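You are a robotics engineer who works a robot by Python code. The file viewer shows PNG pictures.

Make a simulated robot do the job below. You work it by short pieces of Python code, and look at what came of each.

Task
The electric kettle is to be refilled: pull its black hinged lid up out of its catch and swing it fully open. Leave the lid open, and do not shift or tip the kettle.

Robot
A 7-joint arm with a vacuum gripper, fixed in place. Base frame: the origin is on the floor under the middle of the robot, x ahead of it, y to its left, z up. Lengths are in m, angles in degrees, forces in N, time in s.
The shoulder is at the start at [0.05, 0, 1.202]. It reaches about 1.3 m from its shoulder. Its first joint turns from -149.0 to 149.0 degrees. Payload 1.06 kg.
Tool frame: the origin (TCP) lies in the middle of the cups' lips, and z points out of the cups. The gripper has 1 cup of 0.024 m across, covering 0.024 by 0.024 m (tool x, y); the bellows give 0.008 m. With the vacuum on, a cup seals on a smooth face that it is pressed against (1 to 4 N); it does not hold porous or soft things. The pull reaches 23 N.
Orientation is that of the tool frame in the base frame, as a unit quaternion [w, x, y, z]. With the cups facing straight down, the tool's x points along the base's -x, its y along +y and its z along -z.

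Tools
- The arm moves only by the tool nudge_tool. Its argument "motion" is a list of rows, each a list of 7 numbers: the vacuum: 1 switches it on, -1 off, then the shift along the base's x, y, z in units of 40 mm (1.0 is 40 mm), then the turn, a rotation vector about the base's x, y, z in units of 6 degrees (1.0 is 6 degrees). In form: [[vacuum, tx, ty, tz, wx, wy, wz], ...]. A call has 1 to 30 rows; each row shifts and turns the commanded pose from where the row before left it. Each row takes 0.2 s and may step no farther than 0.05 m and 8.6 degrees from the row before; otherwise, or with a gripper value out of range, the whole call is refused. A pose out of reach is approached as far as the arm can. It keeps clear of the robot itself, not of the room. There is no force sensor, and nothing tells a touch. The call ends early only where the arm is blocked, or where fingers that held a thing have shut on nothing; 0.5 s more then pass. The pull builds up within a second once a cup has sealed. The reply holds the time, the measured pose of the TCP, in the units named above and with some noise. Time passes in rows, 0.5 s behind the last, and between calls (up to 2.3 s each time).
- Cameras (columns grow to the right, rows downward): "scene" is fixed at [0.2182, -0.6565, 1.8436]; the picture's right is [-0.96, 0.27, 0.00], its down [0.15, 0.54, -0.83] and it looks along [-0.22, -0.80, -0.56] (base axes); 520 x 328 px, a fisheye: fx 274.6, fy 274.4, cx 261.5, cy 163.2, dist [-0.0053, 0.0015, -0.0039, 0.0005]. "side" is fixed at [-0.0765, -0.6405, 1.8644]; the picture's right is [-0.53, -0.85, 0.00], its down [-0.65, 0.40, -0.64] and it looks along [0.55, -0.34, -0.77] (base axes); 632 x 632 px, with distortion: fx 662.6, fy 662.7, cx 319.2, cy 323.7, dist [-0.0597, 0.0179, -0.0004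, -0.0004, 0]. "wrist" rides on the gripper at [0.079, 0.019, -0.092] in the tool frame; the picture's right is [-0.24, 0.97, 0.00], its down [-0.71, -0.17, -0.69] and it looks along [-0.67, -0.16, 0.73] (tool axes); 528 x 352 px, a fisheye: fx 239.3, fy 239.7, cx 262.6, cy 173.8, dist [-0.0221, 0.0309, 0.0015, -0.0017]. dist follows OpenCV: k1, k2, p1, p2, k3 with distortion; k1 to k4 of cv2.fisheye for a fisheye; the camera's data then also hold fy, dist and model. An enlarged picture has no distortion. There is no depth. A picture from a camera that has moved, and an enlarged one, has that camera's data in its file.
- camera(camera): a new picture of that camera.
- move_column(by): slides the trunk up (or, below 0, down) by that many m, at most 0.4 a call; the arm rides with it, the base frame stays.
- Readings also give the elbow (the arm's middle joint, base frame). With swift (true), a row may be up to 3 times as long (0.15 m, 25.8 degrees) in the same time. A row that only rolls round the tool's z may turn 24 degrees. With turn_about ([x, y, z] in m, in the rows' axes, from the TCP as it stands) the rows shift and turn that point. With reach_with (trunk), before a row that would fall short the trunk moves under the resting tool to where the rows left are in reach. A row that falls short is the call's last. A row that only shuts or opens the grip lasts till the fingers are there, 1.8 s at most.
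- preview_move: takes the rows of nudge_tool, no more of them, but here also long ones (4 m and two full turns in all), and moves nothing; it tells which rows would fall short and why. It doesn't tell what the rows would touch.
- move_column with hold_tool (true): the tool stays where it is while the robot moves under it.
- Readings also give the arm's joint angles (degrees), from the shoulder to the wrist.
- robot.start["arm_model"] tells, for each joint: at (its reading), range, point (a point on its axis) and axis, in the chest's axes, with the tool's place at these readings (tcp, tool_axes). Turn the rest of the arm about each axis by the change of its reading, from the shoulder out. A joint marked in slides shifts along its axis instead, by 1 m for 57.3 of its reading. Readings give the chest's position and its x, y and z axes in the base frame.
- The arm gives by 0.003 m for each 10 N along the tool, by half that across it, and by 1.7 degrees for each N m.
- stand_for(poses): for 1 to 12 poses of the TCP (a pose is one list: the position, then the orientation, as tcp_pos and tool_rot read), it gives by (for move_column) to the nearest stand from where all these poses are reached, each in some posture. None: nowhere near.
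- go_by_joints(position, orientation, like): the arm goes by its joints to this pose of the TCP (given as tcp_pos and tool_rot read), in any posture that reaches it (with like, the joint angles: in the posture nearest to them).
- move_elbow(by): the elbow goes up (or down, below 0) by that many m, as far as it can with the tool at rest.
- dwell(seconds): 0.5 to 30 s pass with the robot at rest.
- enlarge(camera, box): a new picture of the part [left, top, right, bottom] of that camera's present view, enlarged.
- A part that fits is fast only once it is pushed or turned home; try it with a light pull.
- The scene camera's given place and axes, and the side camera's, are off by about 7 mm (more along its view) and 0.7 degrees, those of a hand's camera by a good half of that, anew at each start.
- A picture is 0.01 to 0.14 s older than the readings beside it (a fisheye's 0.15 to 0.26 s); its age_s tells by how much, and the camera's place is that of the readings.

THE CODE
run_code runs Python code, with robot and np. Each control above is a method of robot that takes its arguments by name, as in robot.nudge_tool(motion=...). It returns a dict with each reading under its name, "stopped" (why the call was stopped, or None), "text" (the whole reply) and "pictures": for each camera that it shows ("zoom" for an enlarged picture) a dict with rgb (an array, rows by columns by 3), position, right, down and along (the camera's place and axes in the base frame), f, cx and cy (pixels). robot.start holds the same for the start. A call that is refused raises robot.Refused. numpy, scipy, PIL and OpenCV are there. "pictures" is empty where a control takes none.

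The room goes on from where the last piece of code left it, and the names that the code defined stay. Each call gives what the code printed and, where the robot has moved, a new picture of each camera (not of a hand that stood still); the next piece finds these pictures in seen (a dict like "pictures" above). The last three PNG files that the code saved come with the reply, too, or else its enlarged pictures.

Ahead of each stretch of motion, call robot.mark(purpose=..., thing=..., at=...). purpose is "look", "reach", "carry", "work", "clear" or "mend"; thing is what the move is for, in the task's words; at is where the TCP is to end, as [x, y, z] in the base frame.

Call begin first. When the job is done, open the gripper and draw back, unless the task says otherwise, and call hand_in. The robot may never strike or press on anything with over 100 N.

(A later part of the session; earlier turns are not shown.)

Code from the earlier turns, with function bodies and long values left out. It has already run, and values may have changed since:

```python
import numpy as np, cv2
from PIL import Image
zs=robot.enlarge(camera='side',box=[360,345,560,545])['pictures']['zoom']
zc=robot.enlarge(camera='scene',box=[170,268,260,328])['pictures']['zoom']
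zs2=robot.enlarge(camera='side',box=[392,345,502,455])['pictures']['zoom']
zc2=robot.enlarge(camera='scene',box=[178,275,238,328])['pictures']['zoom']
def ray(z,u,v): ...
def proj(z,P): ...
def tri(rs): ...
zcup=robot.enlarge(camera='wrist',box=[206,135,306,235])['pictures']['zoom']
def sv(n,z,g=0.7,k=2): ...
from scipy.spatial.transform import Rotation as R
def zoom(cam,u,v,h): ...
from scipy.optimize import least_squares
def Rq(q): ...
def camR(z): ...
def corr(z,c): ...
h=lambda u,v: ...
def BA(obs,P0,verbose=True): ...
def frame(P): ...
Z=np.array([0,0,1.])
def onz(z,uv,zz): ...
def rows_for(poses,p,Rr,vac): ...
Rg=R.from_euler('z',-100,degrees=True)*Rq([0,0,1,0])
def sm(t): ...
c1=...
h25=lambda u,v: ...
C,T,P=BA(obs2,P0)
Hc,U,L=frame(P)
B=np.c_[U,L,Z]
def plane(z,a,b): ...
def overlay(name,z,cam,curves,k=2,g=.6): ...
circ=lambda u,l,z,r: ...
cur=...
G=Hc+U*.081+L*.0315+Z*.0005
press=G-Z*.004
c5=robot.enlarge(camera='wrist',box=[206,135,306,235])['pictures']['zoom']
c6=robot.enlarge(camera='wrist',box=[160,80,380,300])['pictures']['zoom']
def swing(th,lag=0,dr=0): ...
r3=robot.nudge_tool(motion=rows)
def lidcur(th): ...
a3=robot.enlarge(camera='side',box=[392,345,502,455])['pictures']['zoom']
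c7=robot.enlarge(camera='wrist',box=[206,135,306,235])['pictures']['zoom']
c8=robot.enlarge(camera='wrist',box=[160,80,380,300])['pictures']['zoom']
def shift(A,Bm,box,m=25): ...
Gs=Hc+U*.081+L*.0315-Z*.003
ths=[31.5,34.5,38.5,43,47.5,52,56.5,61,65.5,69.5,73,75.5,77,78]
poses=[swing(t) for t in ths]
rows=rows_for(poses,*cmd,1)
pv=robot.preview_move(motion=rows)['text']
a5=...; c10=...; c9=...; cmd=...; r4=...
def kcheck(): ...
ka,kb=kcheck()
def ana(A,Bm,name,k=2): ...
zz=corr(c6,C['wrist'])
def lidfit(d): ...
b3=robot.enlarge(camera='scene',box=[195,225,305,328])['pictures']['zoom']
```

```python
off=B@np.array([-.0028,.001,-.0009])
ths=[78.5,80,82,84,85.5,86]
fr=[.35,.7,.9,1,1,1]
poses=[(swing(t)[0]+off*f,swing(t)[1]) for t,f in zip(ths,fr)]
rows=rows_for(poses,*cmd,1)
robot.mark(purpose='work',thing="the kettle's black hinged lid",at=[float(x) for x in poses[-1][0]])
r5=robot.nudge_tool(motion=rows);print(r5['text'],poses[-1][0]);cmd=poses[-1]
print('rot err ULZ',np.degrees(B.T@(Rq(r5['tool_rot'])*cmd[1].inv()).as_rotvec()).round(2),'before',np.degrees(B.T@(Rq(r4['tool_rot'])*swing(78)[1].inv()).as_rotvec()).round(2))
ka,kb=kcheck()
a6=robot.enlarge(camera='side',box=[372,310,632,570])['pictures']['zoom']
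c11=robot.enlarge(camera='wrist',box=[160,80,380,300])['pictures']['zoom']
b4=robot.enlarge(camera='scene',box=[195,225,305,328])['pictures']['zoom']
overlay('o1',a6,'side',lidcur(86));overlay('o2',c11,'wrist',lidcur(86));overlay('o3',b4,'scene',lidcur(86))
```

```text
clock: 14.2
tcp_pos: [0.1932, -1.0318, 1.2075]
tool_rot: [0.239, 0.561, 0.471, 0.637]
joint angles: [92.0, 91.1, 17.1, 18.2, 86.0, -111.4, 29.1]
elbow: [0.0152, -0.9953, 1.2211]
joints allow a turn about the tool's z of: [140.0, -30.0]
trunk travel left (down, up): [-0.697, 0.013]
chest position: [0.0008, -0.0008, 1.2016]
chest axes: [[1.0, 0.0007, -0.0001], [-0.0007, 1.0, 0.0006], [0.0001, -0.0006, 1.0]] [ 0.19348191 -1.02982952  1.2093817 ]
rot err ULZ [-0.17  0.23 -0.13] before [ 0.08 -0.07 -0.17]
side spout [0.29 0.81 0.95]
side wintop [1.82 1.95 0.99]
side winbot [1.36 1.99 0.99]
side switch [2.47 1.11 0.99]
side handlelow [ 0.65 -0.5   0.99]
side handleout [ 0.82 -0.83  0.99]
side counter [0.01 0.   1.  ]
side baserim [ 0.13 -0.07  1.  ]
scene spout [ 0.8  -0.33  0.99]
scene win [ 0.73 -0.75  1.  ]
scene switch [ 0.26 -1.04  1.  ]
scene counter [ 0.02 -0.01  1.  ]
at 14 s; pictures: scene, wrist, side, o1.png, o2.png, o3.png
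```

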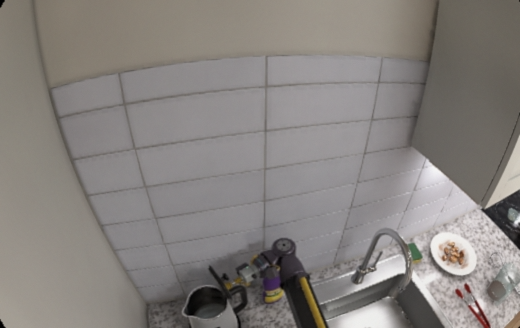

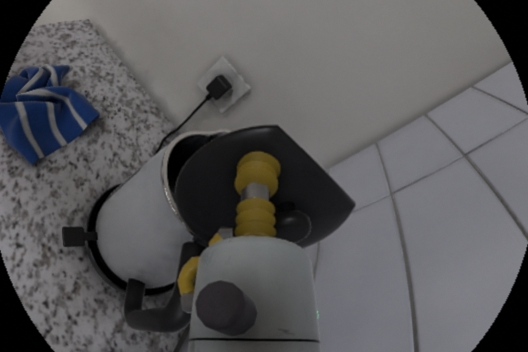

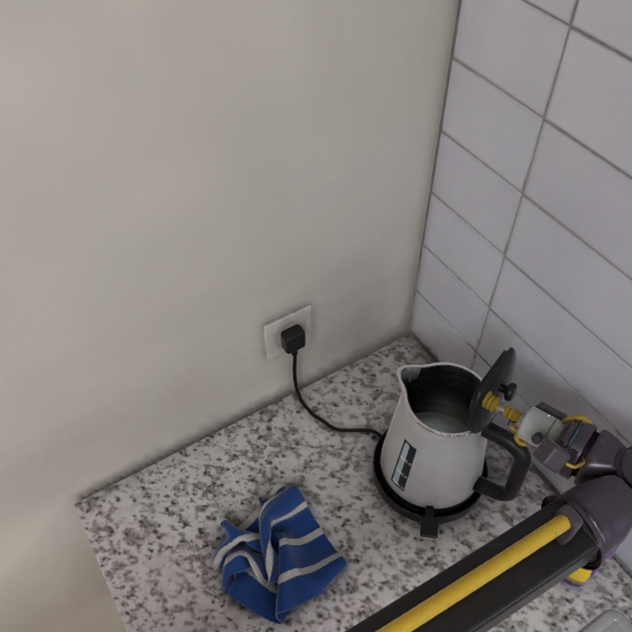

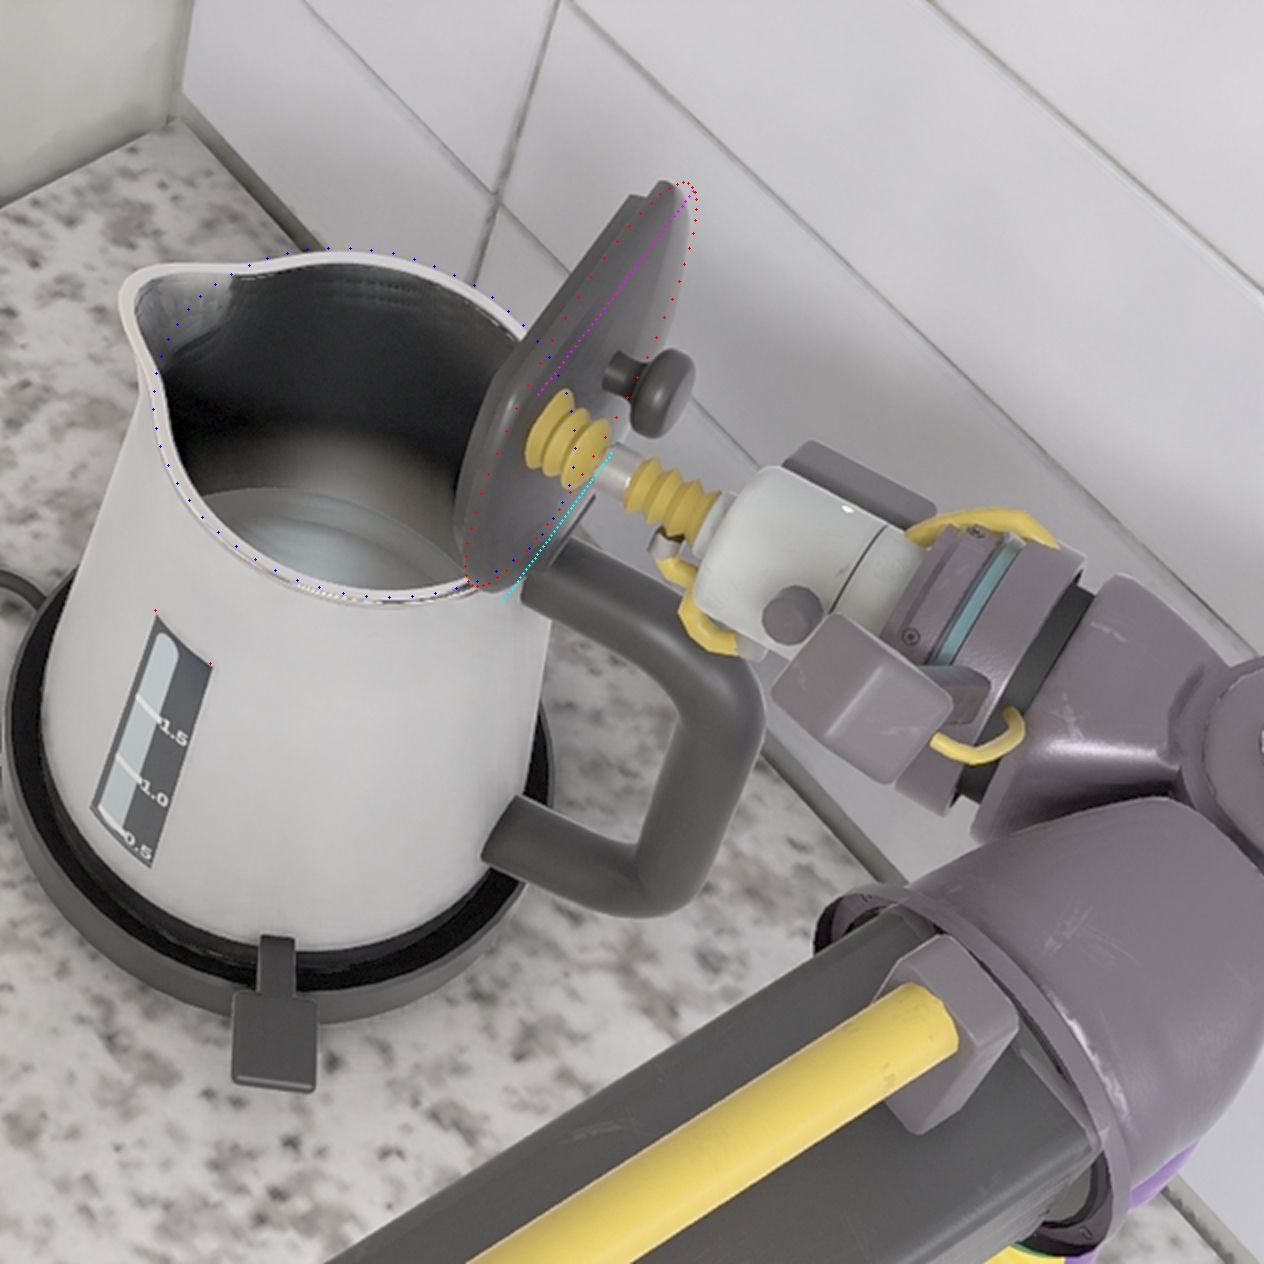

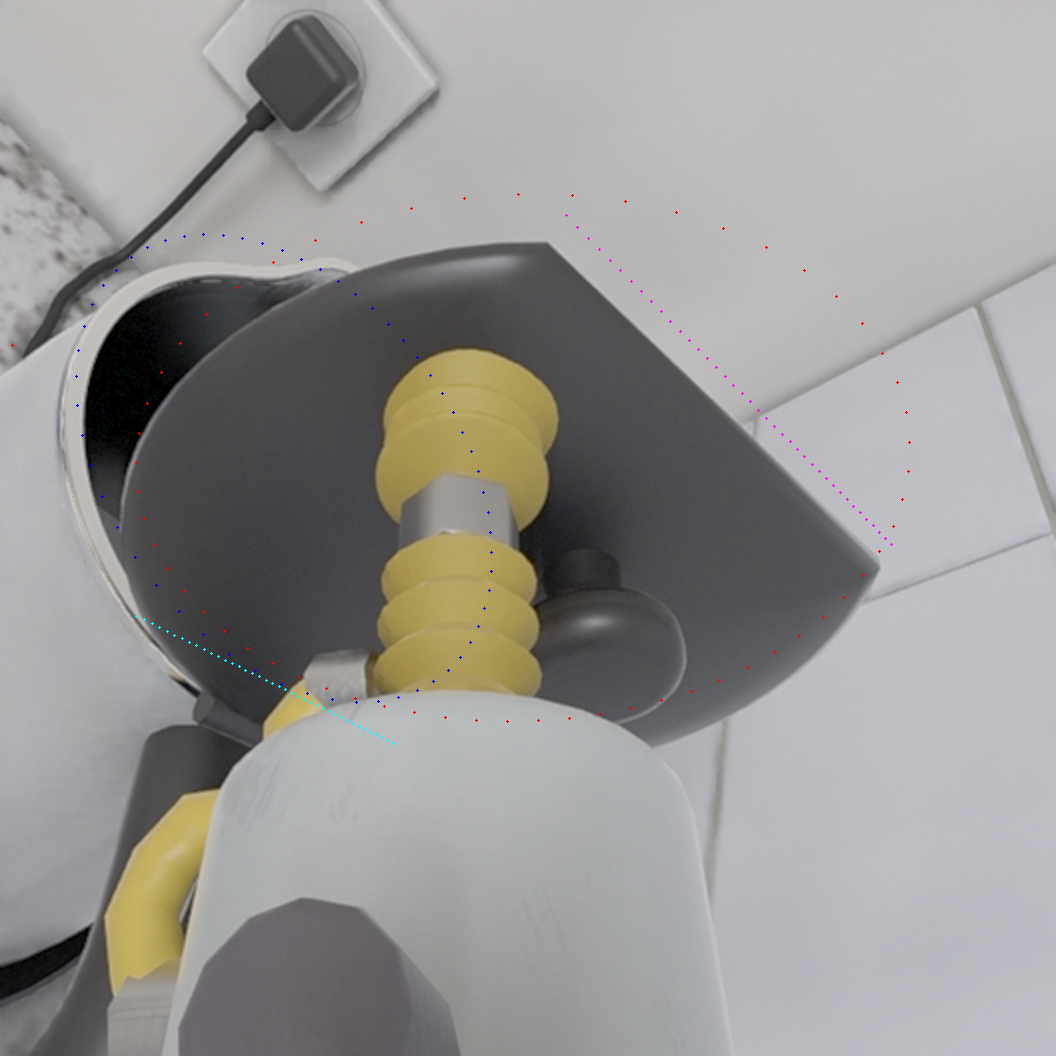

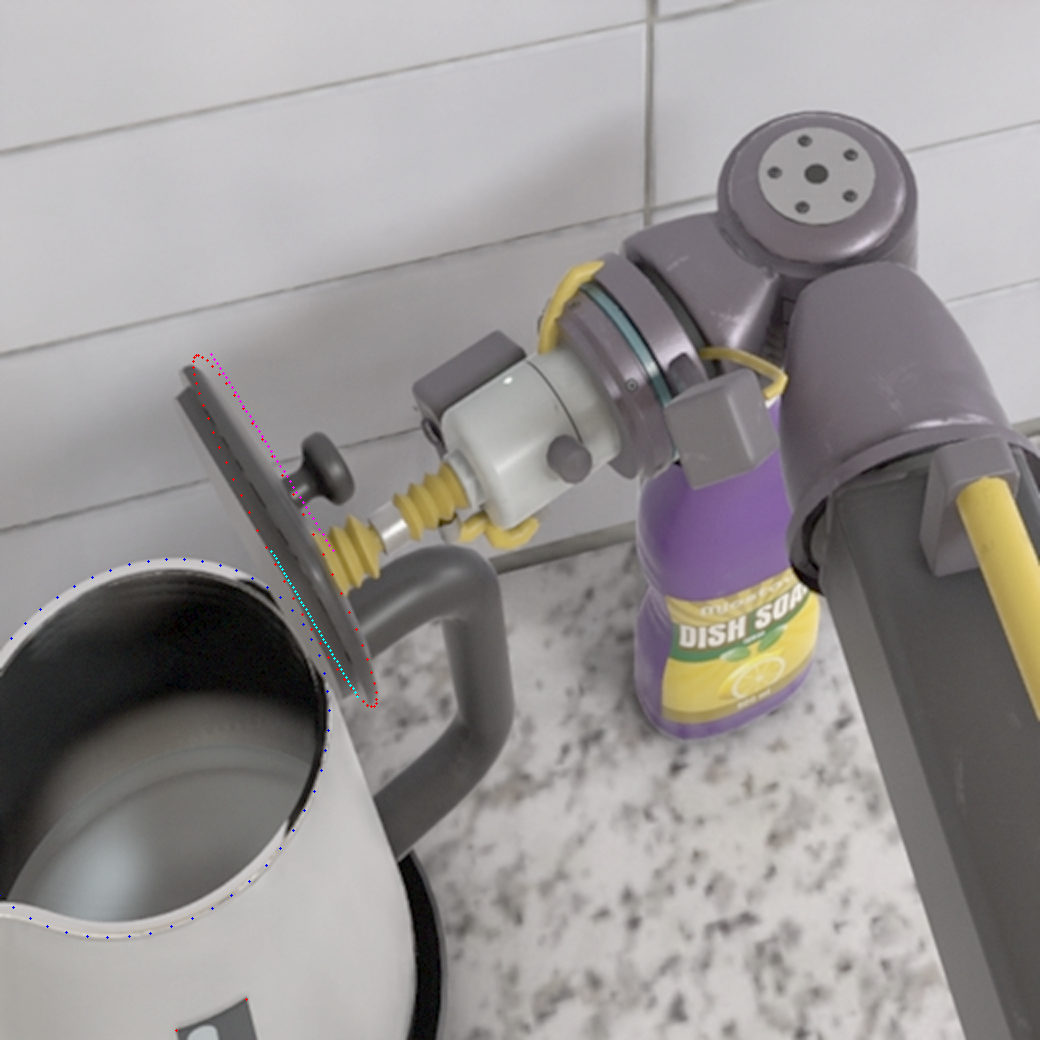

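```python
a7=robot.enlarge(camera='side',box=[440,335,550,445])['pictures']['zoom']
b5=robot.enlarge(camera='scene',box=[195,255,255,315])['pictures']['zoom']
c12=robot.enlarge(camera='wrist',box=[206,135,306,235])['pictures']['zoom']
for n,z in dict(free=zcup,press=c5,d30=c7,d78=c9,d86=c12).items():
    im=z['rgb'].astype(float);y=(im[...,0]+im[...,1])/2-im[...,2];y/=im.sum(2)/3
    out=[]
    for x in (230,260,290):
        pr=y[215:300,x-4:x+5].mean(1);g=-np.diff(pr);k=g.argmax();w=g[k-2:k+3];out.append(215+k+(w*np.arange(-2,3)).sum()/w.sum())
    print(n,np.round(out,2))
def kn(za,ua,zb_,ub):
    X,e=tri([ray(corr(za,C['side']),*h(*ua)),ray(corr(zb_,C['scene']),*h(*ub))]);q=B.T@(X-Hc)
    print(q.round(4),'r',np.hypot(q[0],q[2]).round(4),'ang',np.degrees(np.arctan2(q[2],q[0])).round(2),np.round(e,4))
kn(zs2,(580,417),zc2,(457,457));kn(a5,(634,369),b3,(299,481));kn(a6,(666,393),b4,(327,468))
overlay('o1',a7,'side',lidcur(84));overlay('o2',b5,'scene',lidcur(84));sv('o3',c12)
```

```text
free [247.05 237.92 245.28]
code16:6: RuntimeWarning: invalid value encountered in divide
  im=z['rgb'].astype(float);y=(im[...,0]+im[...,1])/2-im[...,2];y/=im.sum(2)/3
press [262.18 253.24 259.  ]
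d30 [261.98 252.1  258.03]
d78 [258.13 250.78 256.67]
d86 [257.   247.93 254.01]
[ 0.0741 -0.0003  0.0207] r 0.0769 ang 15.6 [0.0001 0.0001]
[-0.0033 -0.0041  0.0726] r 0.0727 ang 92.6 [0.0003 0.0003]
[-0.013  -0.0037  0.0712] r 0.0724 ang 100.38 [0.0002 0.0002]
at 14 s; pictures: o1.png, o2.png, o3.png
```

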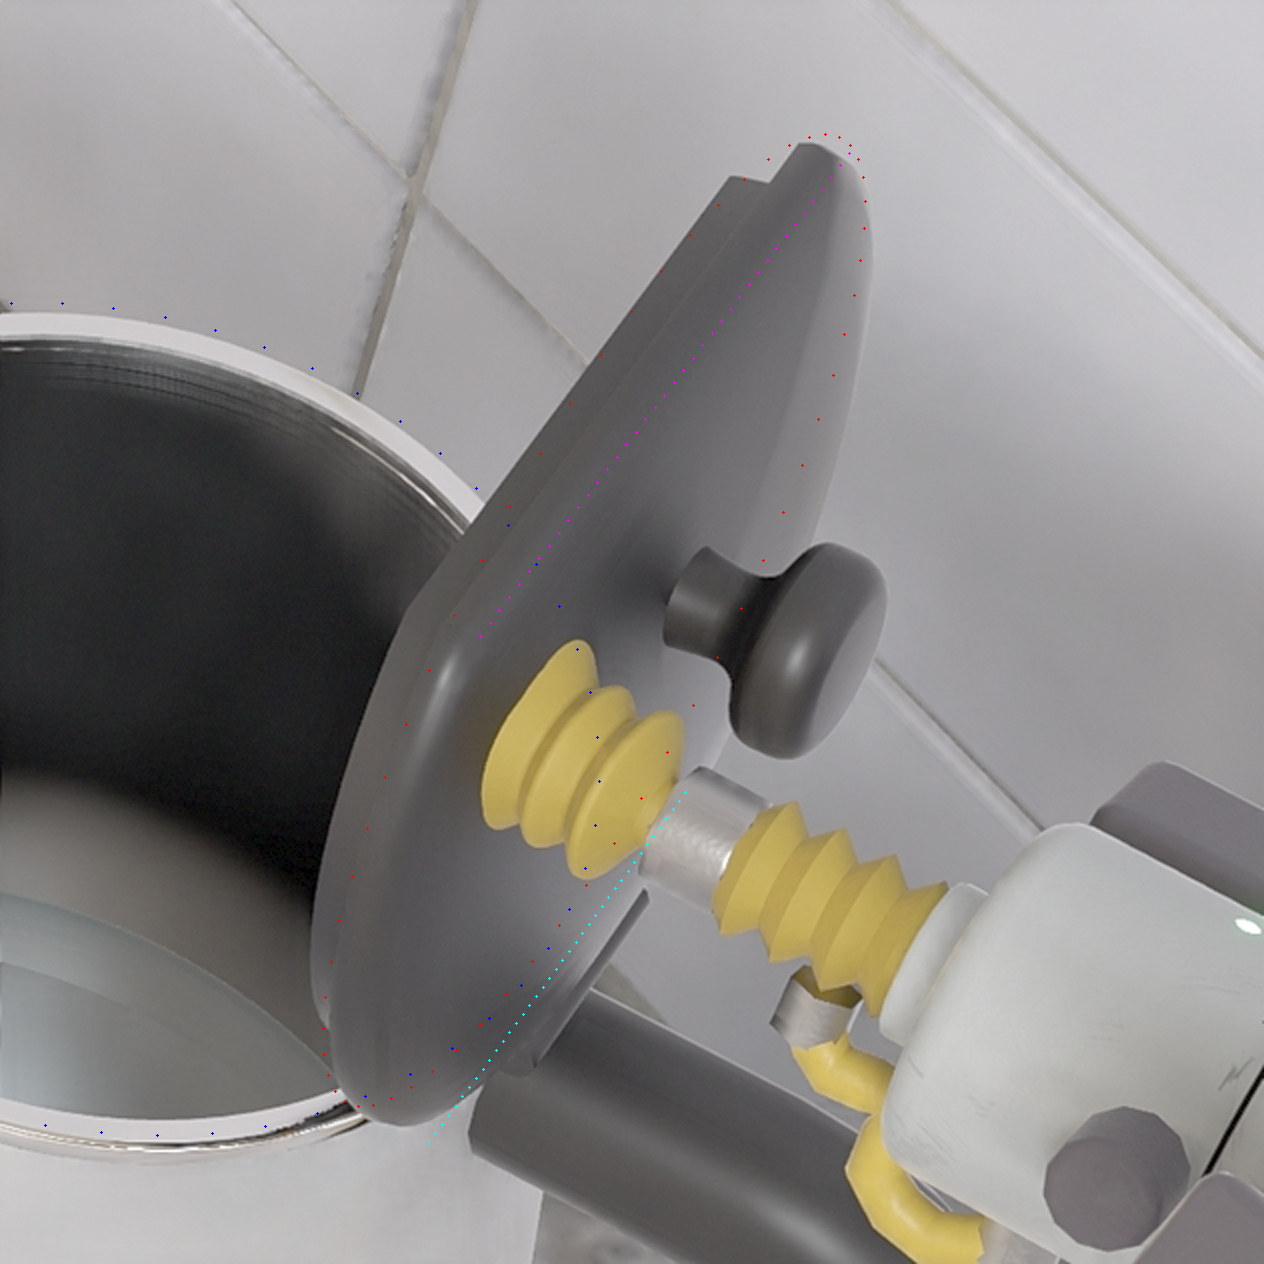

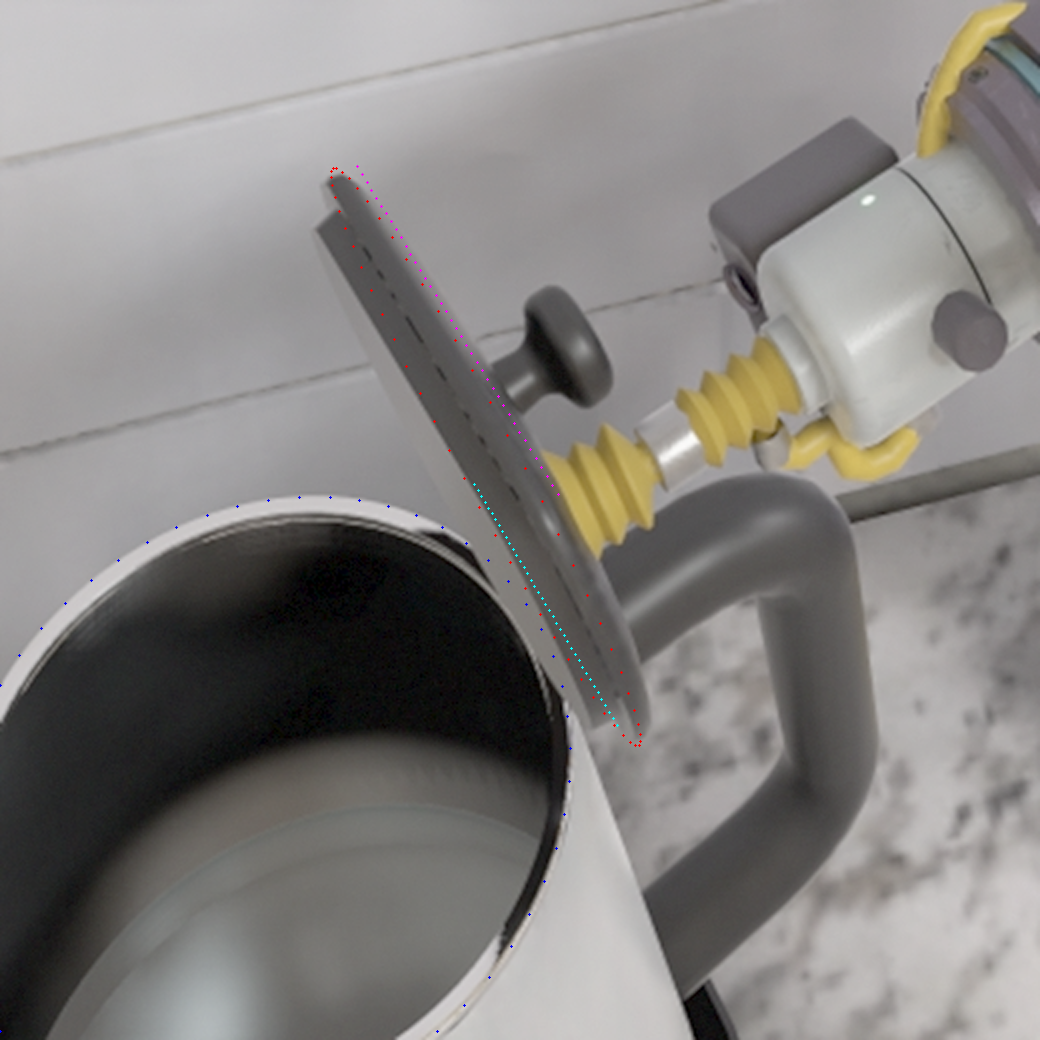

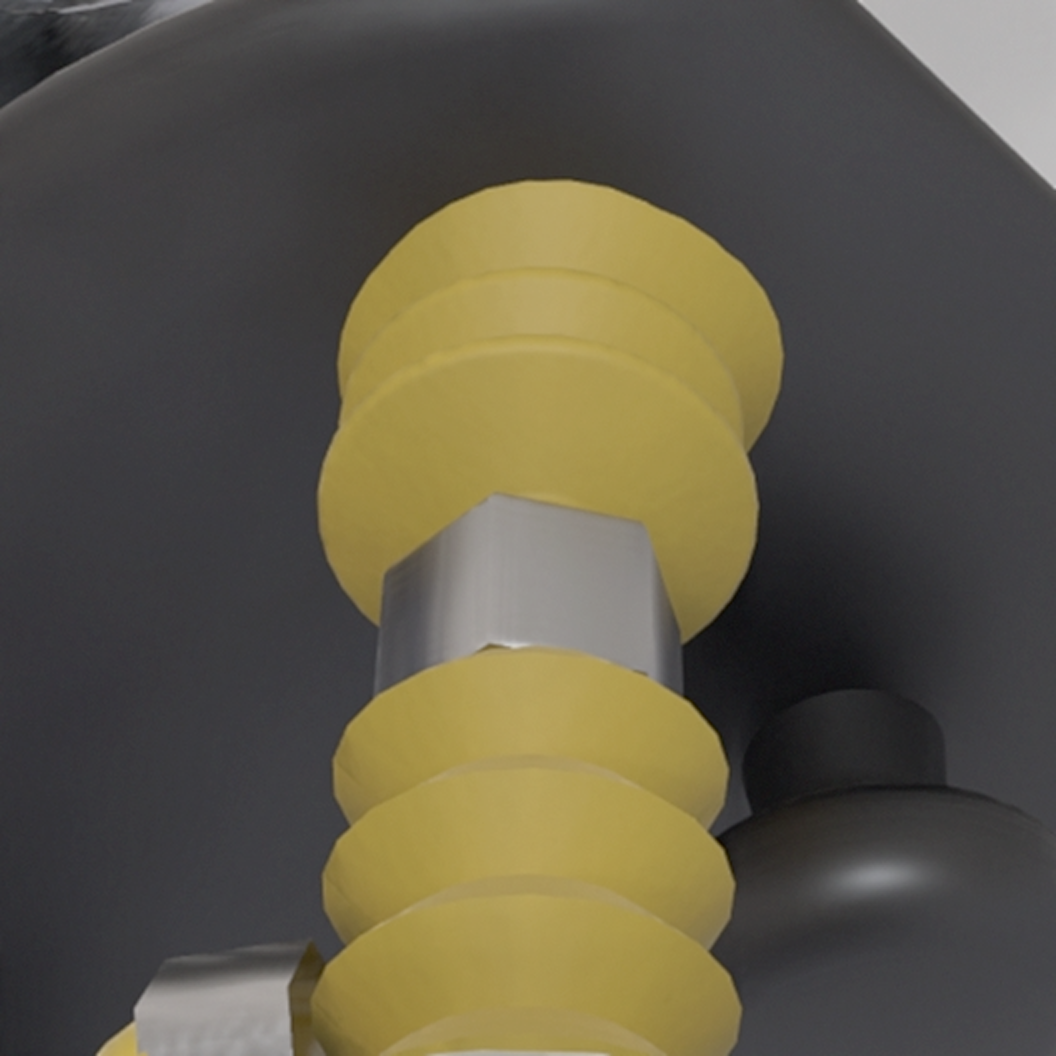

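```python
off0=off.copy();off=B@np.array([-.0022,.0012,-.0015])
ths=[86.7,88.2,90,91.4,92]
fr=[.3,.6,.9,1,1]
poses=[(swing(t)[0]+off0+(off-off0)*f,swing(t)[1]) for t,f in zip(ths,fr)]
rows=rows_for(poses,*cmd,1)
robot.mark(purpose='work',thing="the kettle's black hinged lid",at=[float(x) for x in poses[-1][0]])
r6=robot.nudge_tool(motion=rows);print(r6['text'],poses[-1][0]);cmd=poses[-1]
print('rot err ULZ',np.degrees(B.T@(Rq(r6['tool_rot'])*cmd[1].inv()).as_rotvec()).round(2))
ka,kb=kcheck()
a8=robot.enlarge(camera='side',box=[440,335,550,445])['pictures']['zoom']
b6=robot.enlarge(camera='scene',box=[195,255,255,315])['pictures']['zoom']
c13=robot.enlarge(camera='wrist',box=[160,80,380,300])['pictures']['zoom']
c14=robot.enlarge(camera='wrist',box=[206,135,306,235])['pictures']['zoom']
def nut(z):
    im=z['rgb'].astype(float)+1e-3;y=(im[...,0]+im[...,1])/2-im[...,2];y/=im.sum(2)/3
    out=[]
    for x in (230,260,290):
        pr=y[215:300,x-4:x+5].mean(1);g=-np.diff(pr);k=g.argmax();w=g[k-2:k+3];out.append(215+k+(w*np.arange(-2,3)).sum()/w.sum())
    return np.round(out,2)
print(nut(c14))
overlay('o1',a8,'side',lidcur(90));overlay('o2',b6,'scene',lidcur(90));overlay('o3',c13,'wrist',lidcur(90))
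```

```text
clock: 15.4
tcp_pos: [0.1845, -1.0336, 1.2091]
tool_rot: [0.252, 0.536, 0.448, 0.67]
joint angles: [92.4, 90.2, 17.2, 18.2, 91.6, -111.8, 30.2]
elbow: [0.0074, -0.9969, 1.2058]
joints allow a turn about the tool's z of: [140.0, -10.0]
trunk travel left (down, up): [-0.697, 0.013]
chest position: [-0.0002, 0.0002, 1.2018]
chest axes: [[1.0, -0.0001, -0.0001], [0.0001, 1.0, 0.0001], [0.0001, -0.0001, 1.0]] [ 0.18599872 -1.03227999  1.20924364]
rot err ULZ [-0.09  0.6  -0.31]
side spout [5.16 7.89 0.92]
side wintop [ 8.55 10.82  0.96]
side winbot [5.02 9.13 0.96]
side switch [8.96 6.86 0.93]
side handlelow [2.55 0.79 0.98]
side handleout [5.07 0.27 0.97]
side counter [0.01 0.01 1.  ]
side baserim [0.02 0.02 1.  ]
scene spout (np.int64(12), np.int64(-1), np.float32(0.957513))
scene win (np.int64(12), np.int64(-3), np.float32(0.96344864))
scene switch [ 6.18 -4.74  0.99]
scene counter [ 0.03 -0.02  1.  ]
[252.94 243.71 249.79]
at 15 s; pictures: scene, wrist, side, o1.png, o2.png, o3.png
```

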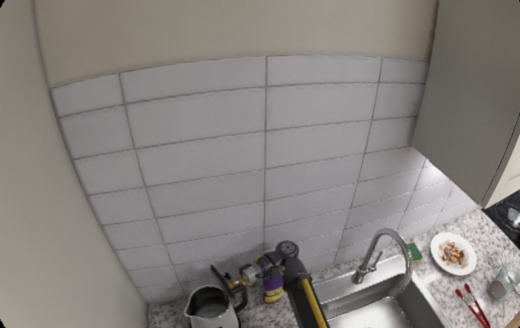

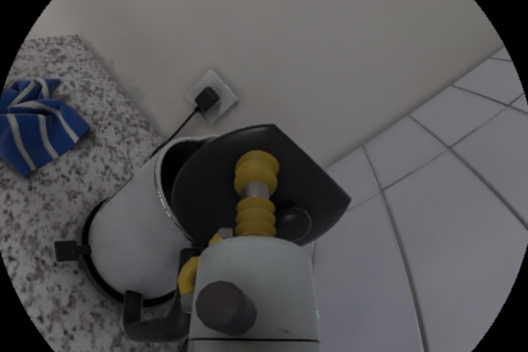

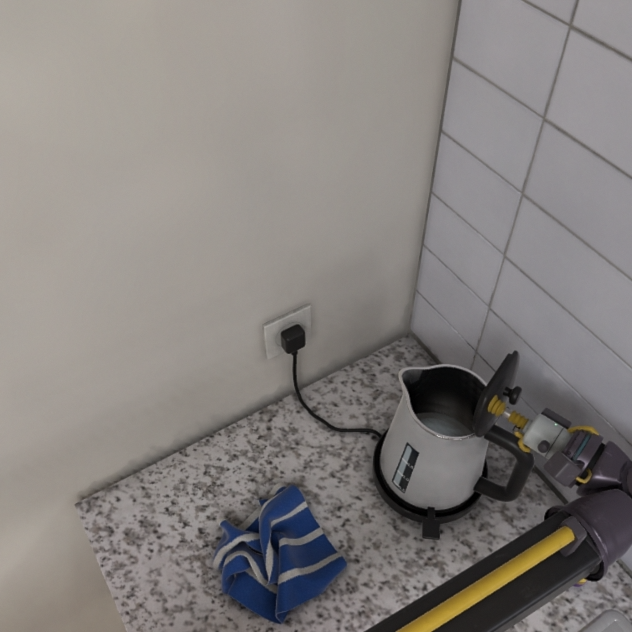

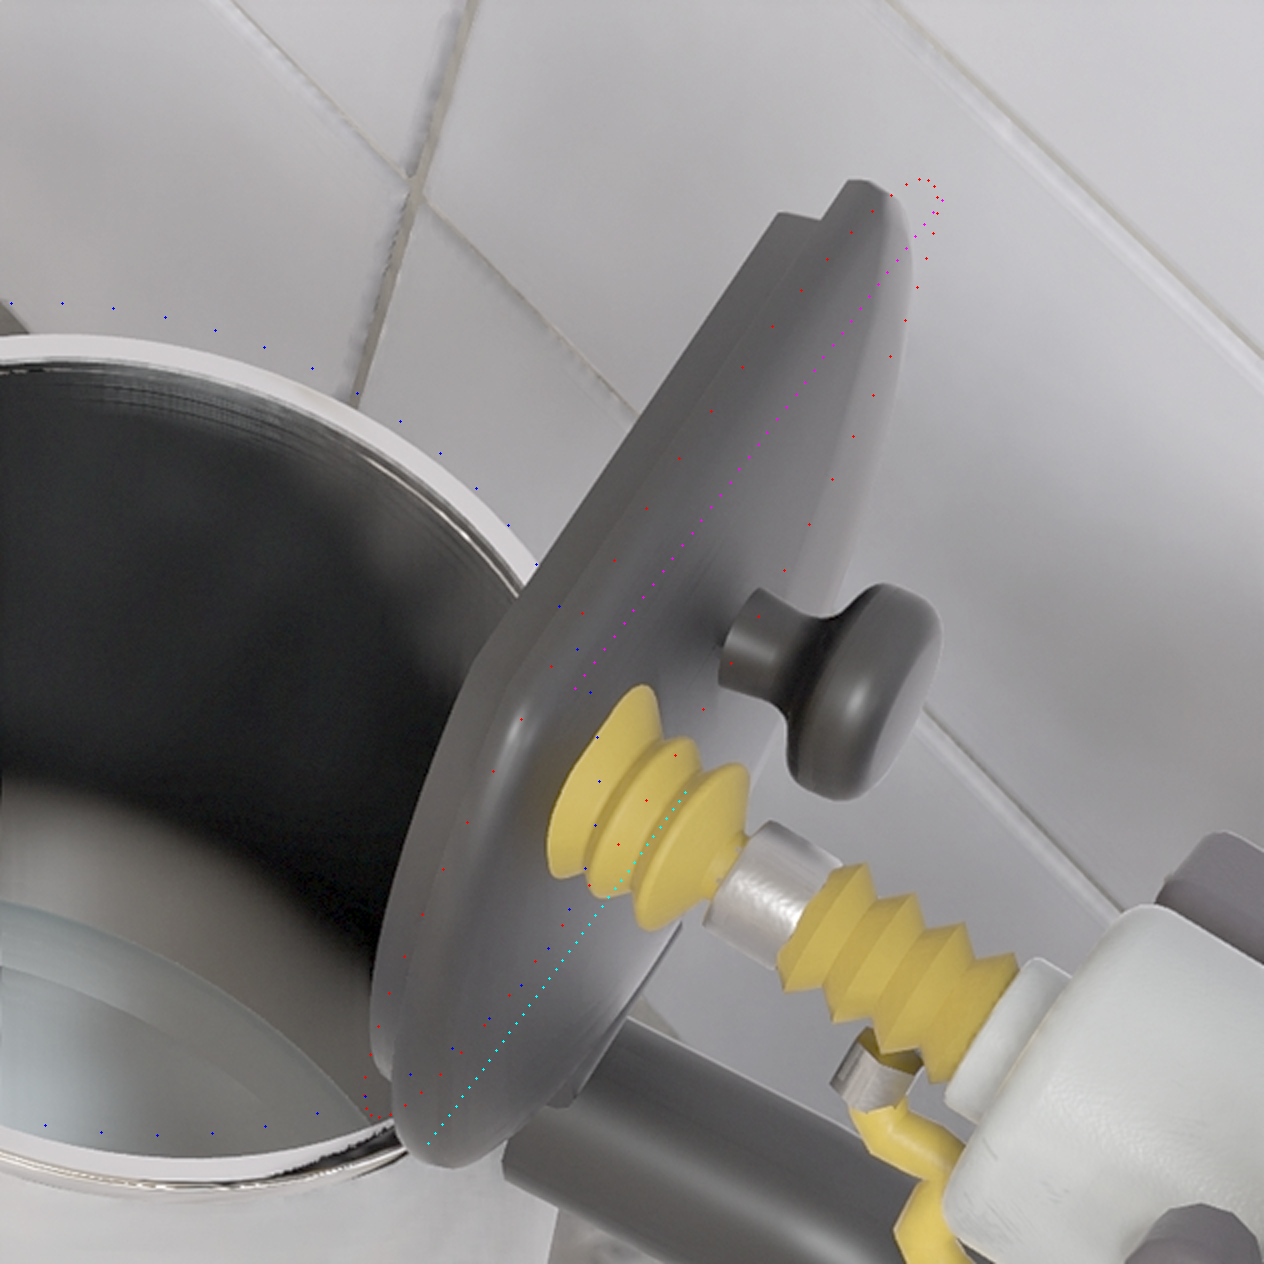

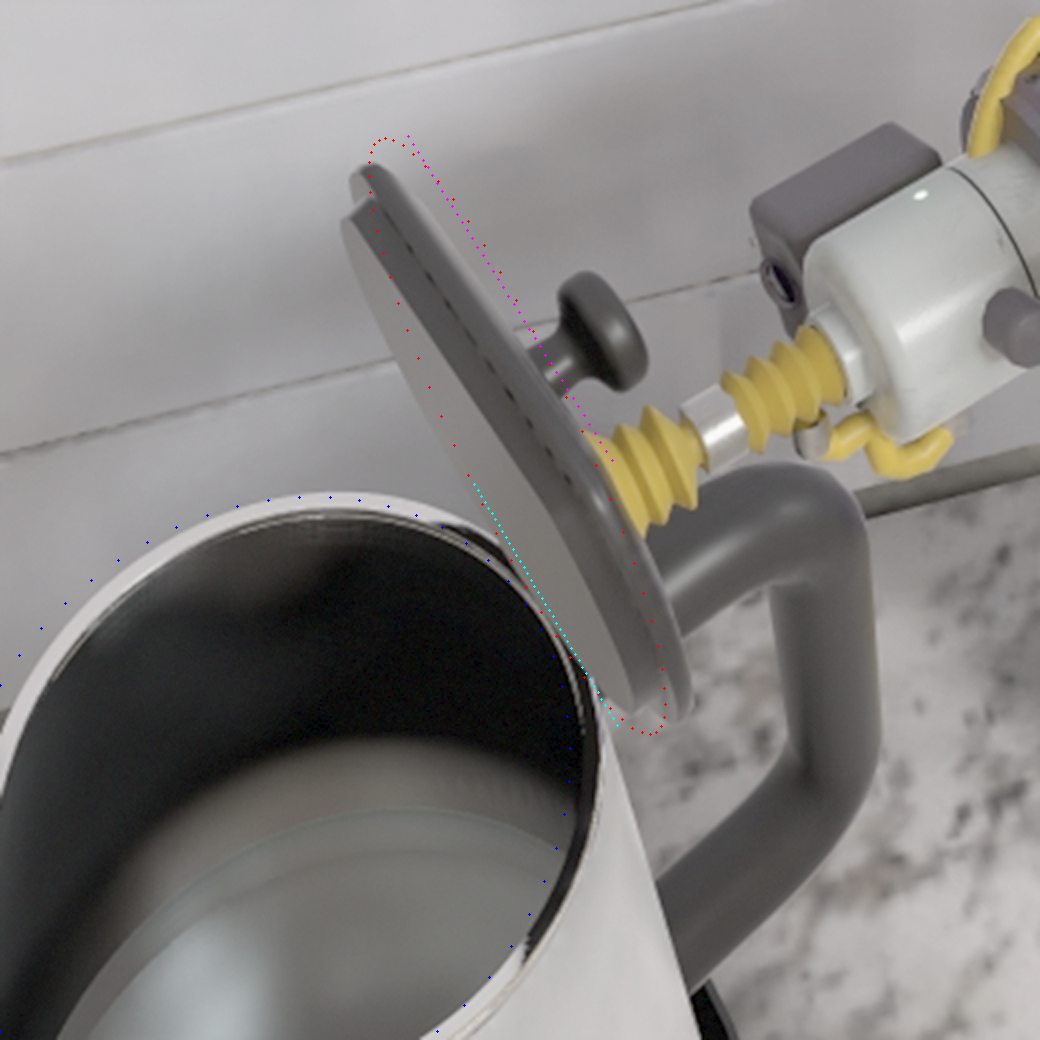

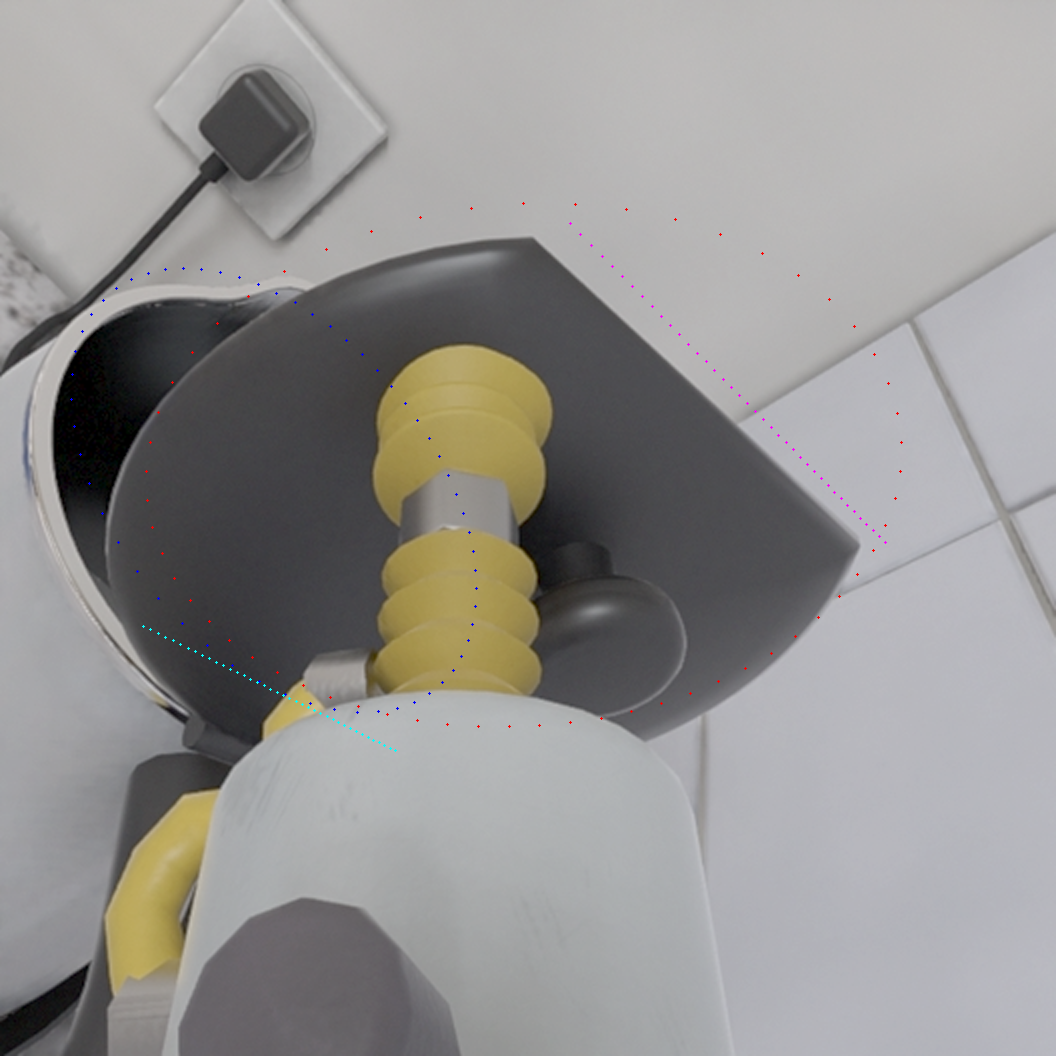

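```python
FS=dict(spout=((108,55,150,110),(80,325,125,380)),wintop=((120,280,185,345),(245,420,310,470)),switch=((180,540,250,610),(400,465,465,518)),handlelow=((345,405,400,470),None),handleout=((440,440,510,495),None),winbot=((90,400,150,462),None))
zsC,zcC=corr(zs,C['side']),corr(zc,C['scene'])
FX=dict(spout=tri([ray(zsC,120,72),ray(zcC,88,358)])[0],wintop=(P['winTL']+P['winTR'])/2-Z*.008,switch=tri([ray(zsC,215,567),ray(corr(c1,C['wrist']),*h(225,275))])[0],
 winbot=tri([ray(zsC,97,416),ray(corr(c1,C['wrist']),*h(452,137))])[0]-U*.01)
def onL(z,uv,l):
    o,d=ray(z,*uv);return o+d*((Hc-o)@L+l)/(d@L)
FX['handlelow']=onL(zsC,(368,437),.005);FX['handleout']=onL(zsC,(475,470),0)
for n in FX: print(n,(B.T@(FX[n]-Hc)).round(3))
Kb=Hc+U*.0615;Kb[2]=.94
def kfit(a,b):
    ms=[]
    for n,(s1,s2) in FS.items():
        ms.append((zsC,FX[n],shift(zs,a,s1,24),n))
        if s2: ms.append((zcC,FX[n],shift(zc,b,s2,24),n))
    ms=[m for m in ms if m[2][2]>.85]
    f=lambda x:np.concatenate([(proj(z,Kb+R.from_rotvec(B@x[3:]).apply(X-Kb)+B@x[:3])-proj(z,X))[0]-np.array(d[:2],float) for z,X,d,n in ms])
    o=least_squares(f,np.zeros(6),x_scale=.001);print('base shift ULZ mm',(o.x[:3]*1e3).round(2),'rot',np.degrees(o.x[3:]).round(2),'cost',round(o.cost,2),len(ms));return o.x
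x=kfit(ka,kb)
q=B.T@(cmd[0]-Kb);print('cup displacement from tilt',np.cross([x[3],x[4],0],q)+[0,0,x[2]],'from yaw+shift',np.cross([0,0,x[5]],q)+[x[0],x[1],0])
zz=corr(c6,C['wrist'])
lidfit(dict(cnear=(-8,1),cfar=(-10,-5),hnear=(-10,16),knob=(1,-2)))
lidfit(dict(cnear=(-23,-4),cfar=(-29,-25),hnear=(-19,41),knob=(1,-15)))
```

```text
spout [ 0.141 -0.001 -0.006]
wintop [ 0.074  0.063 -0.063]
switch [ 0.006  0.096 -0.173]
winbot [ 0.079  0.072 -0.163]
handlelow [-0.019  0.005 -0.154]
handleout [-0.067  0.    -0.135]
base shift ULZ mm [-0.45  2.19  0.73] rot [ 0.07 -1.53  2.24] cost 5.12 9
cup displacement from tilt [-0.00716835 -0.00032009 -0.00091922] from yaw+shift [-0.00172567 -0.00029244  0.        ]
shift ULZ mm [-0.83  0.17 -0.06] rot [ 0.58  2.35 -0.25] 1.3130976096859956
shift ULZ mm [-2.4   0.41 -1.56] rot [ 1.84  6.68 -0.13] 6.09773387503331
at 15 s; pictures: none, as the robot has not moved
```

```python
off0=off.copy();off=B@np.array([-.0034,.0010,-.0015])
ths=[91.4,90,88.3,86.8,85.9,85.5]
fr=[.1,.3,.57,.8,.94,1]
poses=[(swing(t)[0]+off0+(off-off0)*f,swing(t)[1]) for t,f in zip(ths,fr)]
print(B.T@(poses[-1][0]-cmd[0]))
rows=rows_for(poses,*cmd,1)
robot.mark(purpose='mend',thing="the kettle",at=[float(x) for x in poses[-1][0]])
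r7=robot.nudge_tool(motion=rows);print(r7['text'],poses[-1][0]);cmd=poses[-1]
ka,kb=kcheck();x=kfit(ka,kb)
a9=robot.enlarge(camera='side',box=[440,335,550,445])['pictures']['zoom']
b7=robot.enlarge(camera='scene',box=[195,255,255,315])['pictures']['zoom']
c15=robot.enlarge(camera='wrist',box=[160,80,380,300])['pictures']['zoom']
c16=robot.enlarge(camera='wrist',box=[206,135,306,235])['pictures']['zoom']
print(nut(c16))
def kcur(th,x): return [(Kb+R.from_rotvec(B@x[3:]).apply(X-Kb)+B@x[:3],c) for X,c in lidcur(th)]
overlay('o1',a9,'side',kcur(84,x));overlay('o2',b7,'scene',kcur(84,x));overlay('o3',c15,'wrist',kcur(84,x))
```

```text
[ 0.00797463 -0.0002     -0.00054043]
clock: 16.8
tcp_pos: [0.1926, -1.0307, 1.2101]
tool_rot: [0.237, 0.562, 0.471, 0.638]
joint angles: [92.1, 91.1, 17.2, 18.1, 85.9, -111.6, 29.2]
elbow: [0.0165, -0.9957, 1.2207]
joints allow a turn about the tool's z of: [140.0, -30.0]
trunk travel left (down, up): [-0.697, 0.013]
chest position: [-0.0002, 0.0, 1.2017]
chest axes: [[1.0, 0.0, -0.0001], [0.0, 1.0, 0.0002], [0.0001, -0.0002, 1.0]] [ 0.19357893 -1.029795    1.20870321]
side spout [-5.56  6.96  0.92]
side wintop [1.68 9.51 0.99]
side winbot [2.39 9.52 0.98]
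side switch [8.1  6.52 0.93]
side handlelow [ 1.33 -0.21  0.99]
side handleout [ 1.49 -2.25  0.98]
side counter [ 0.01 -0.    1.  ]
side baserim [-0.21  0.18  0.99]
scene spout [5.82 8.91 0.99]
scene win [9.17 1.99 0.99]
scene switch [ 6.46 -4.49  0.99]
scene counter [ 0.   -0.01  1.  ]
base shift ULZ mm [-0.33  2.94  0.51] rot [-0.02 -0.19  2.27] cost 5.36 9
[248.01 238.86 245.59]
at 17 s; pictures: scene, wrist, side, o1.png, o2.png, o3.png
```

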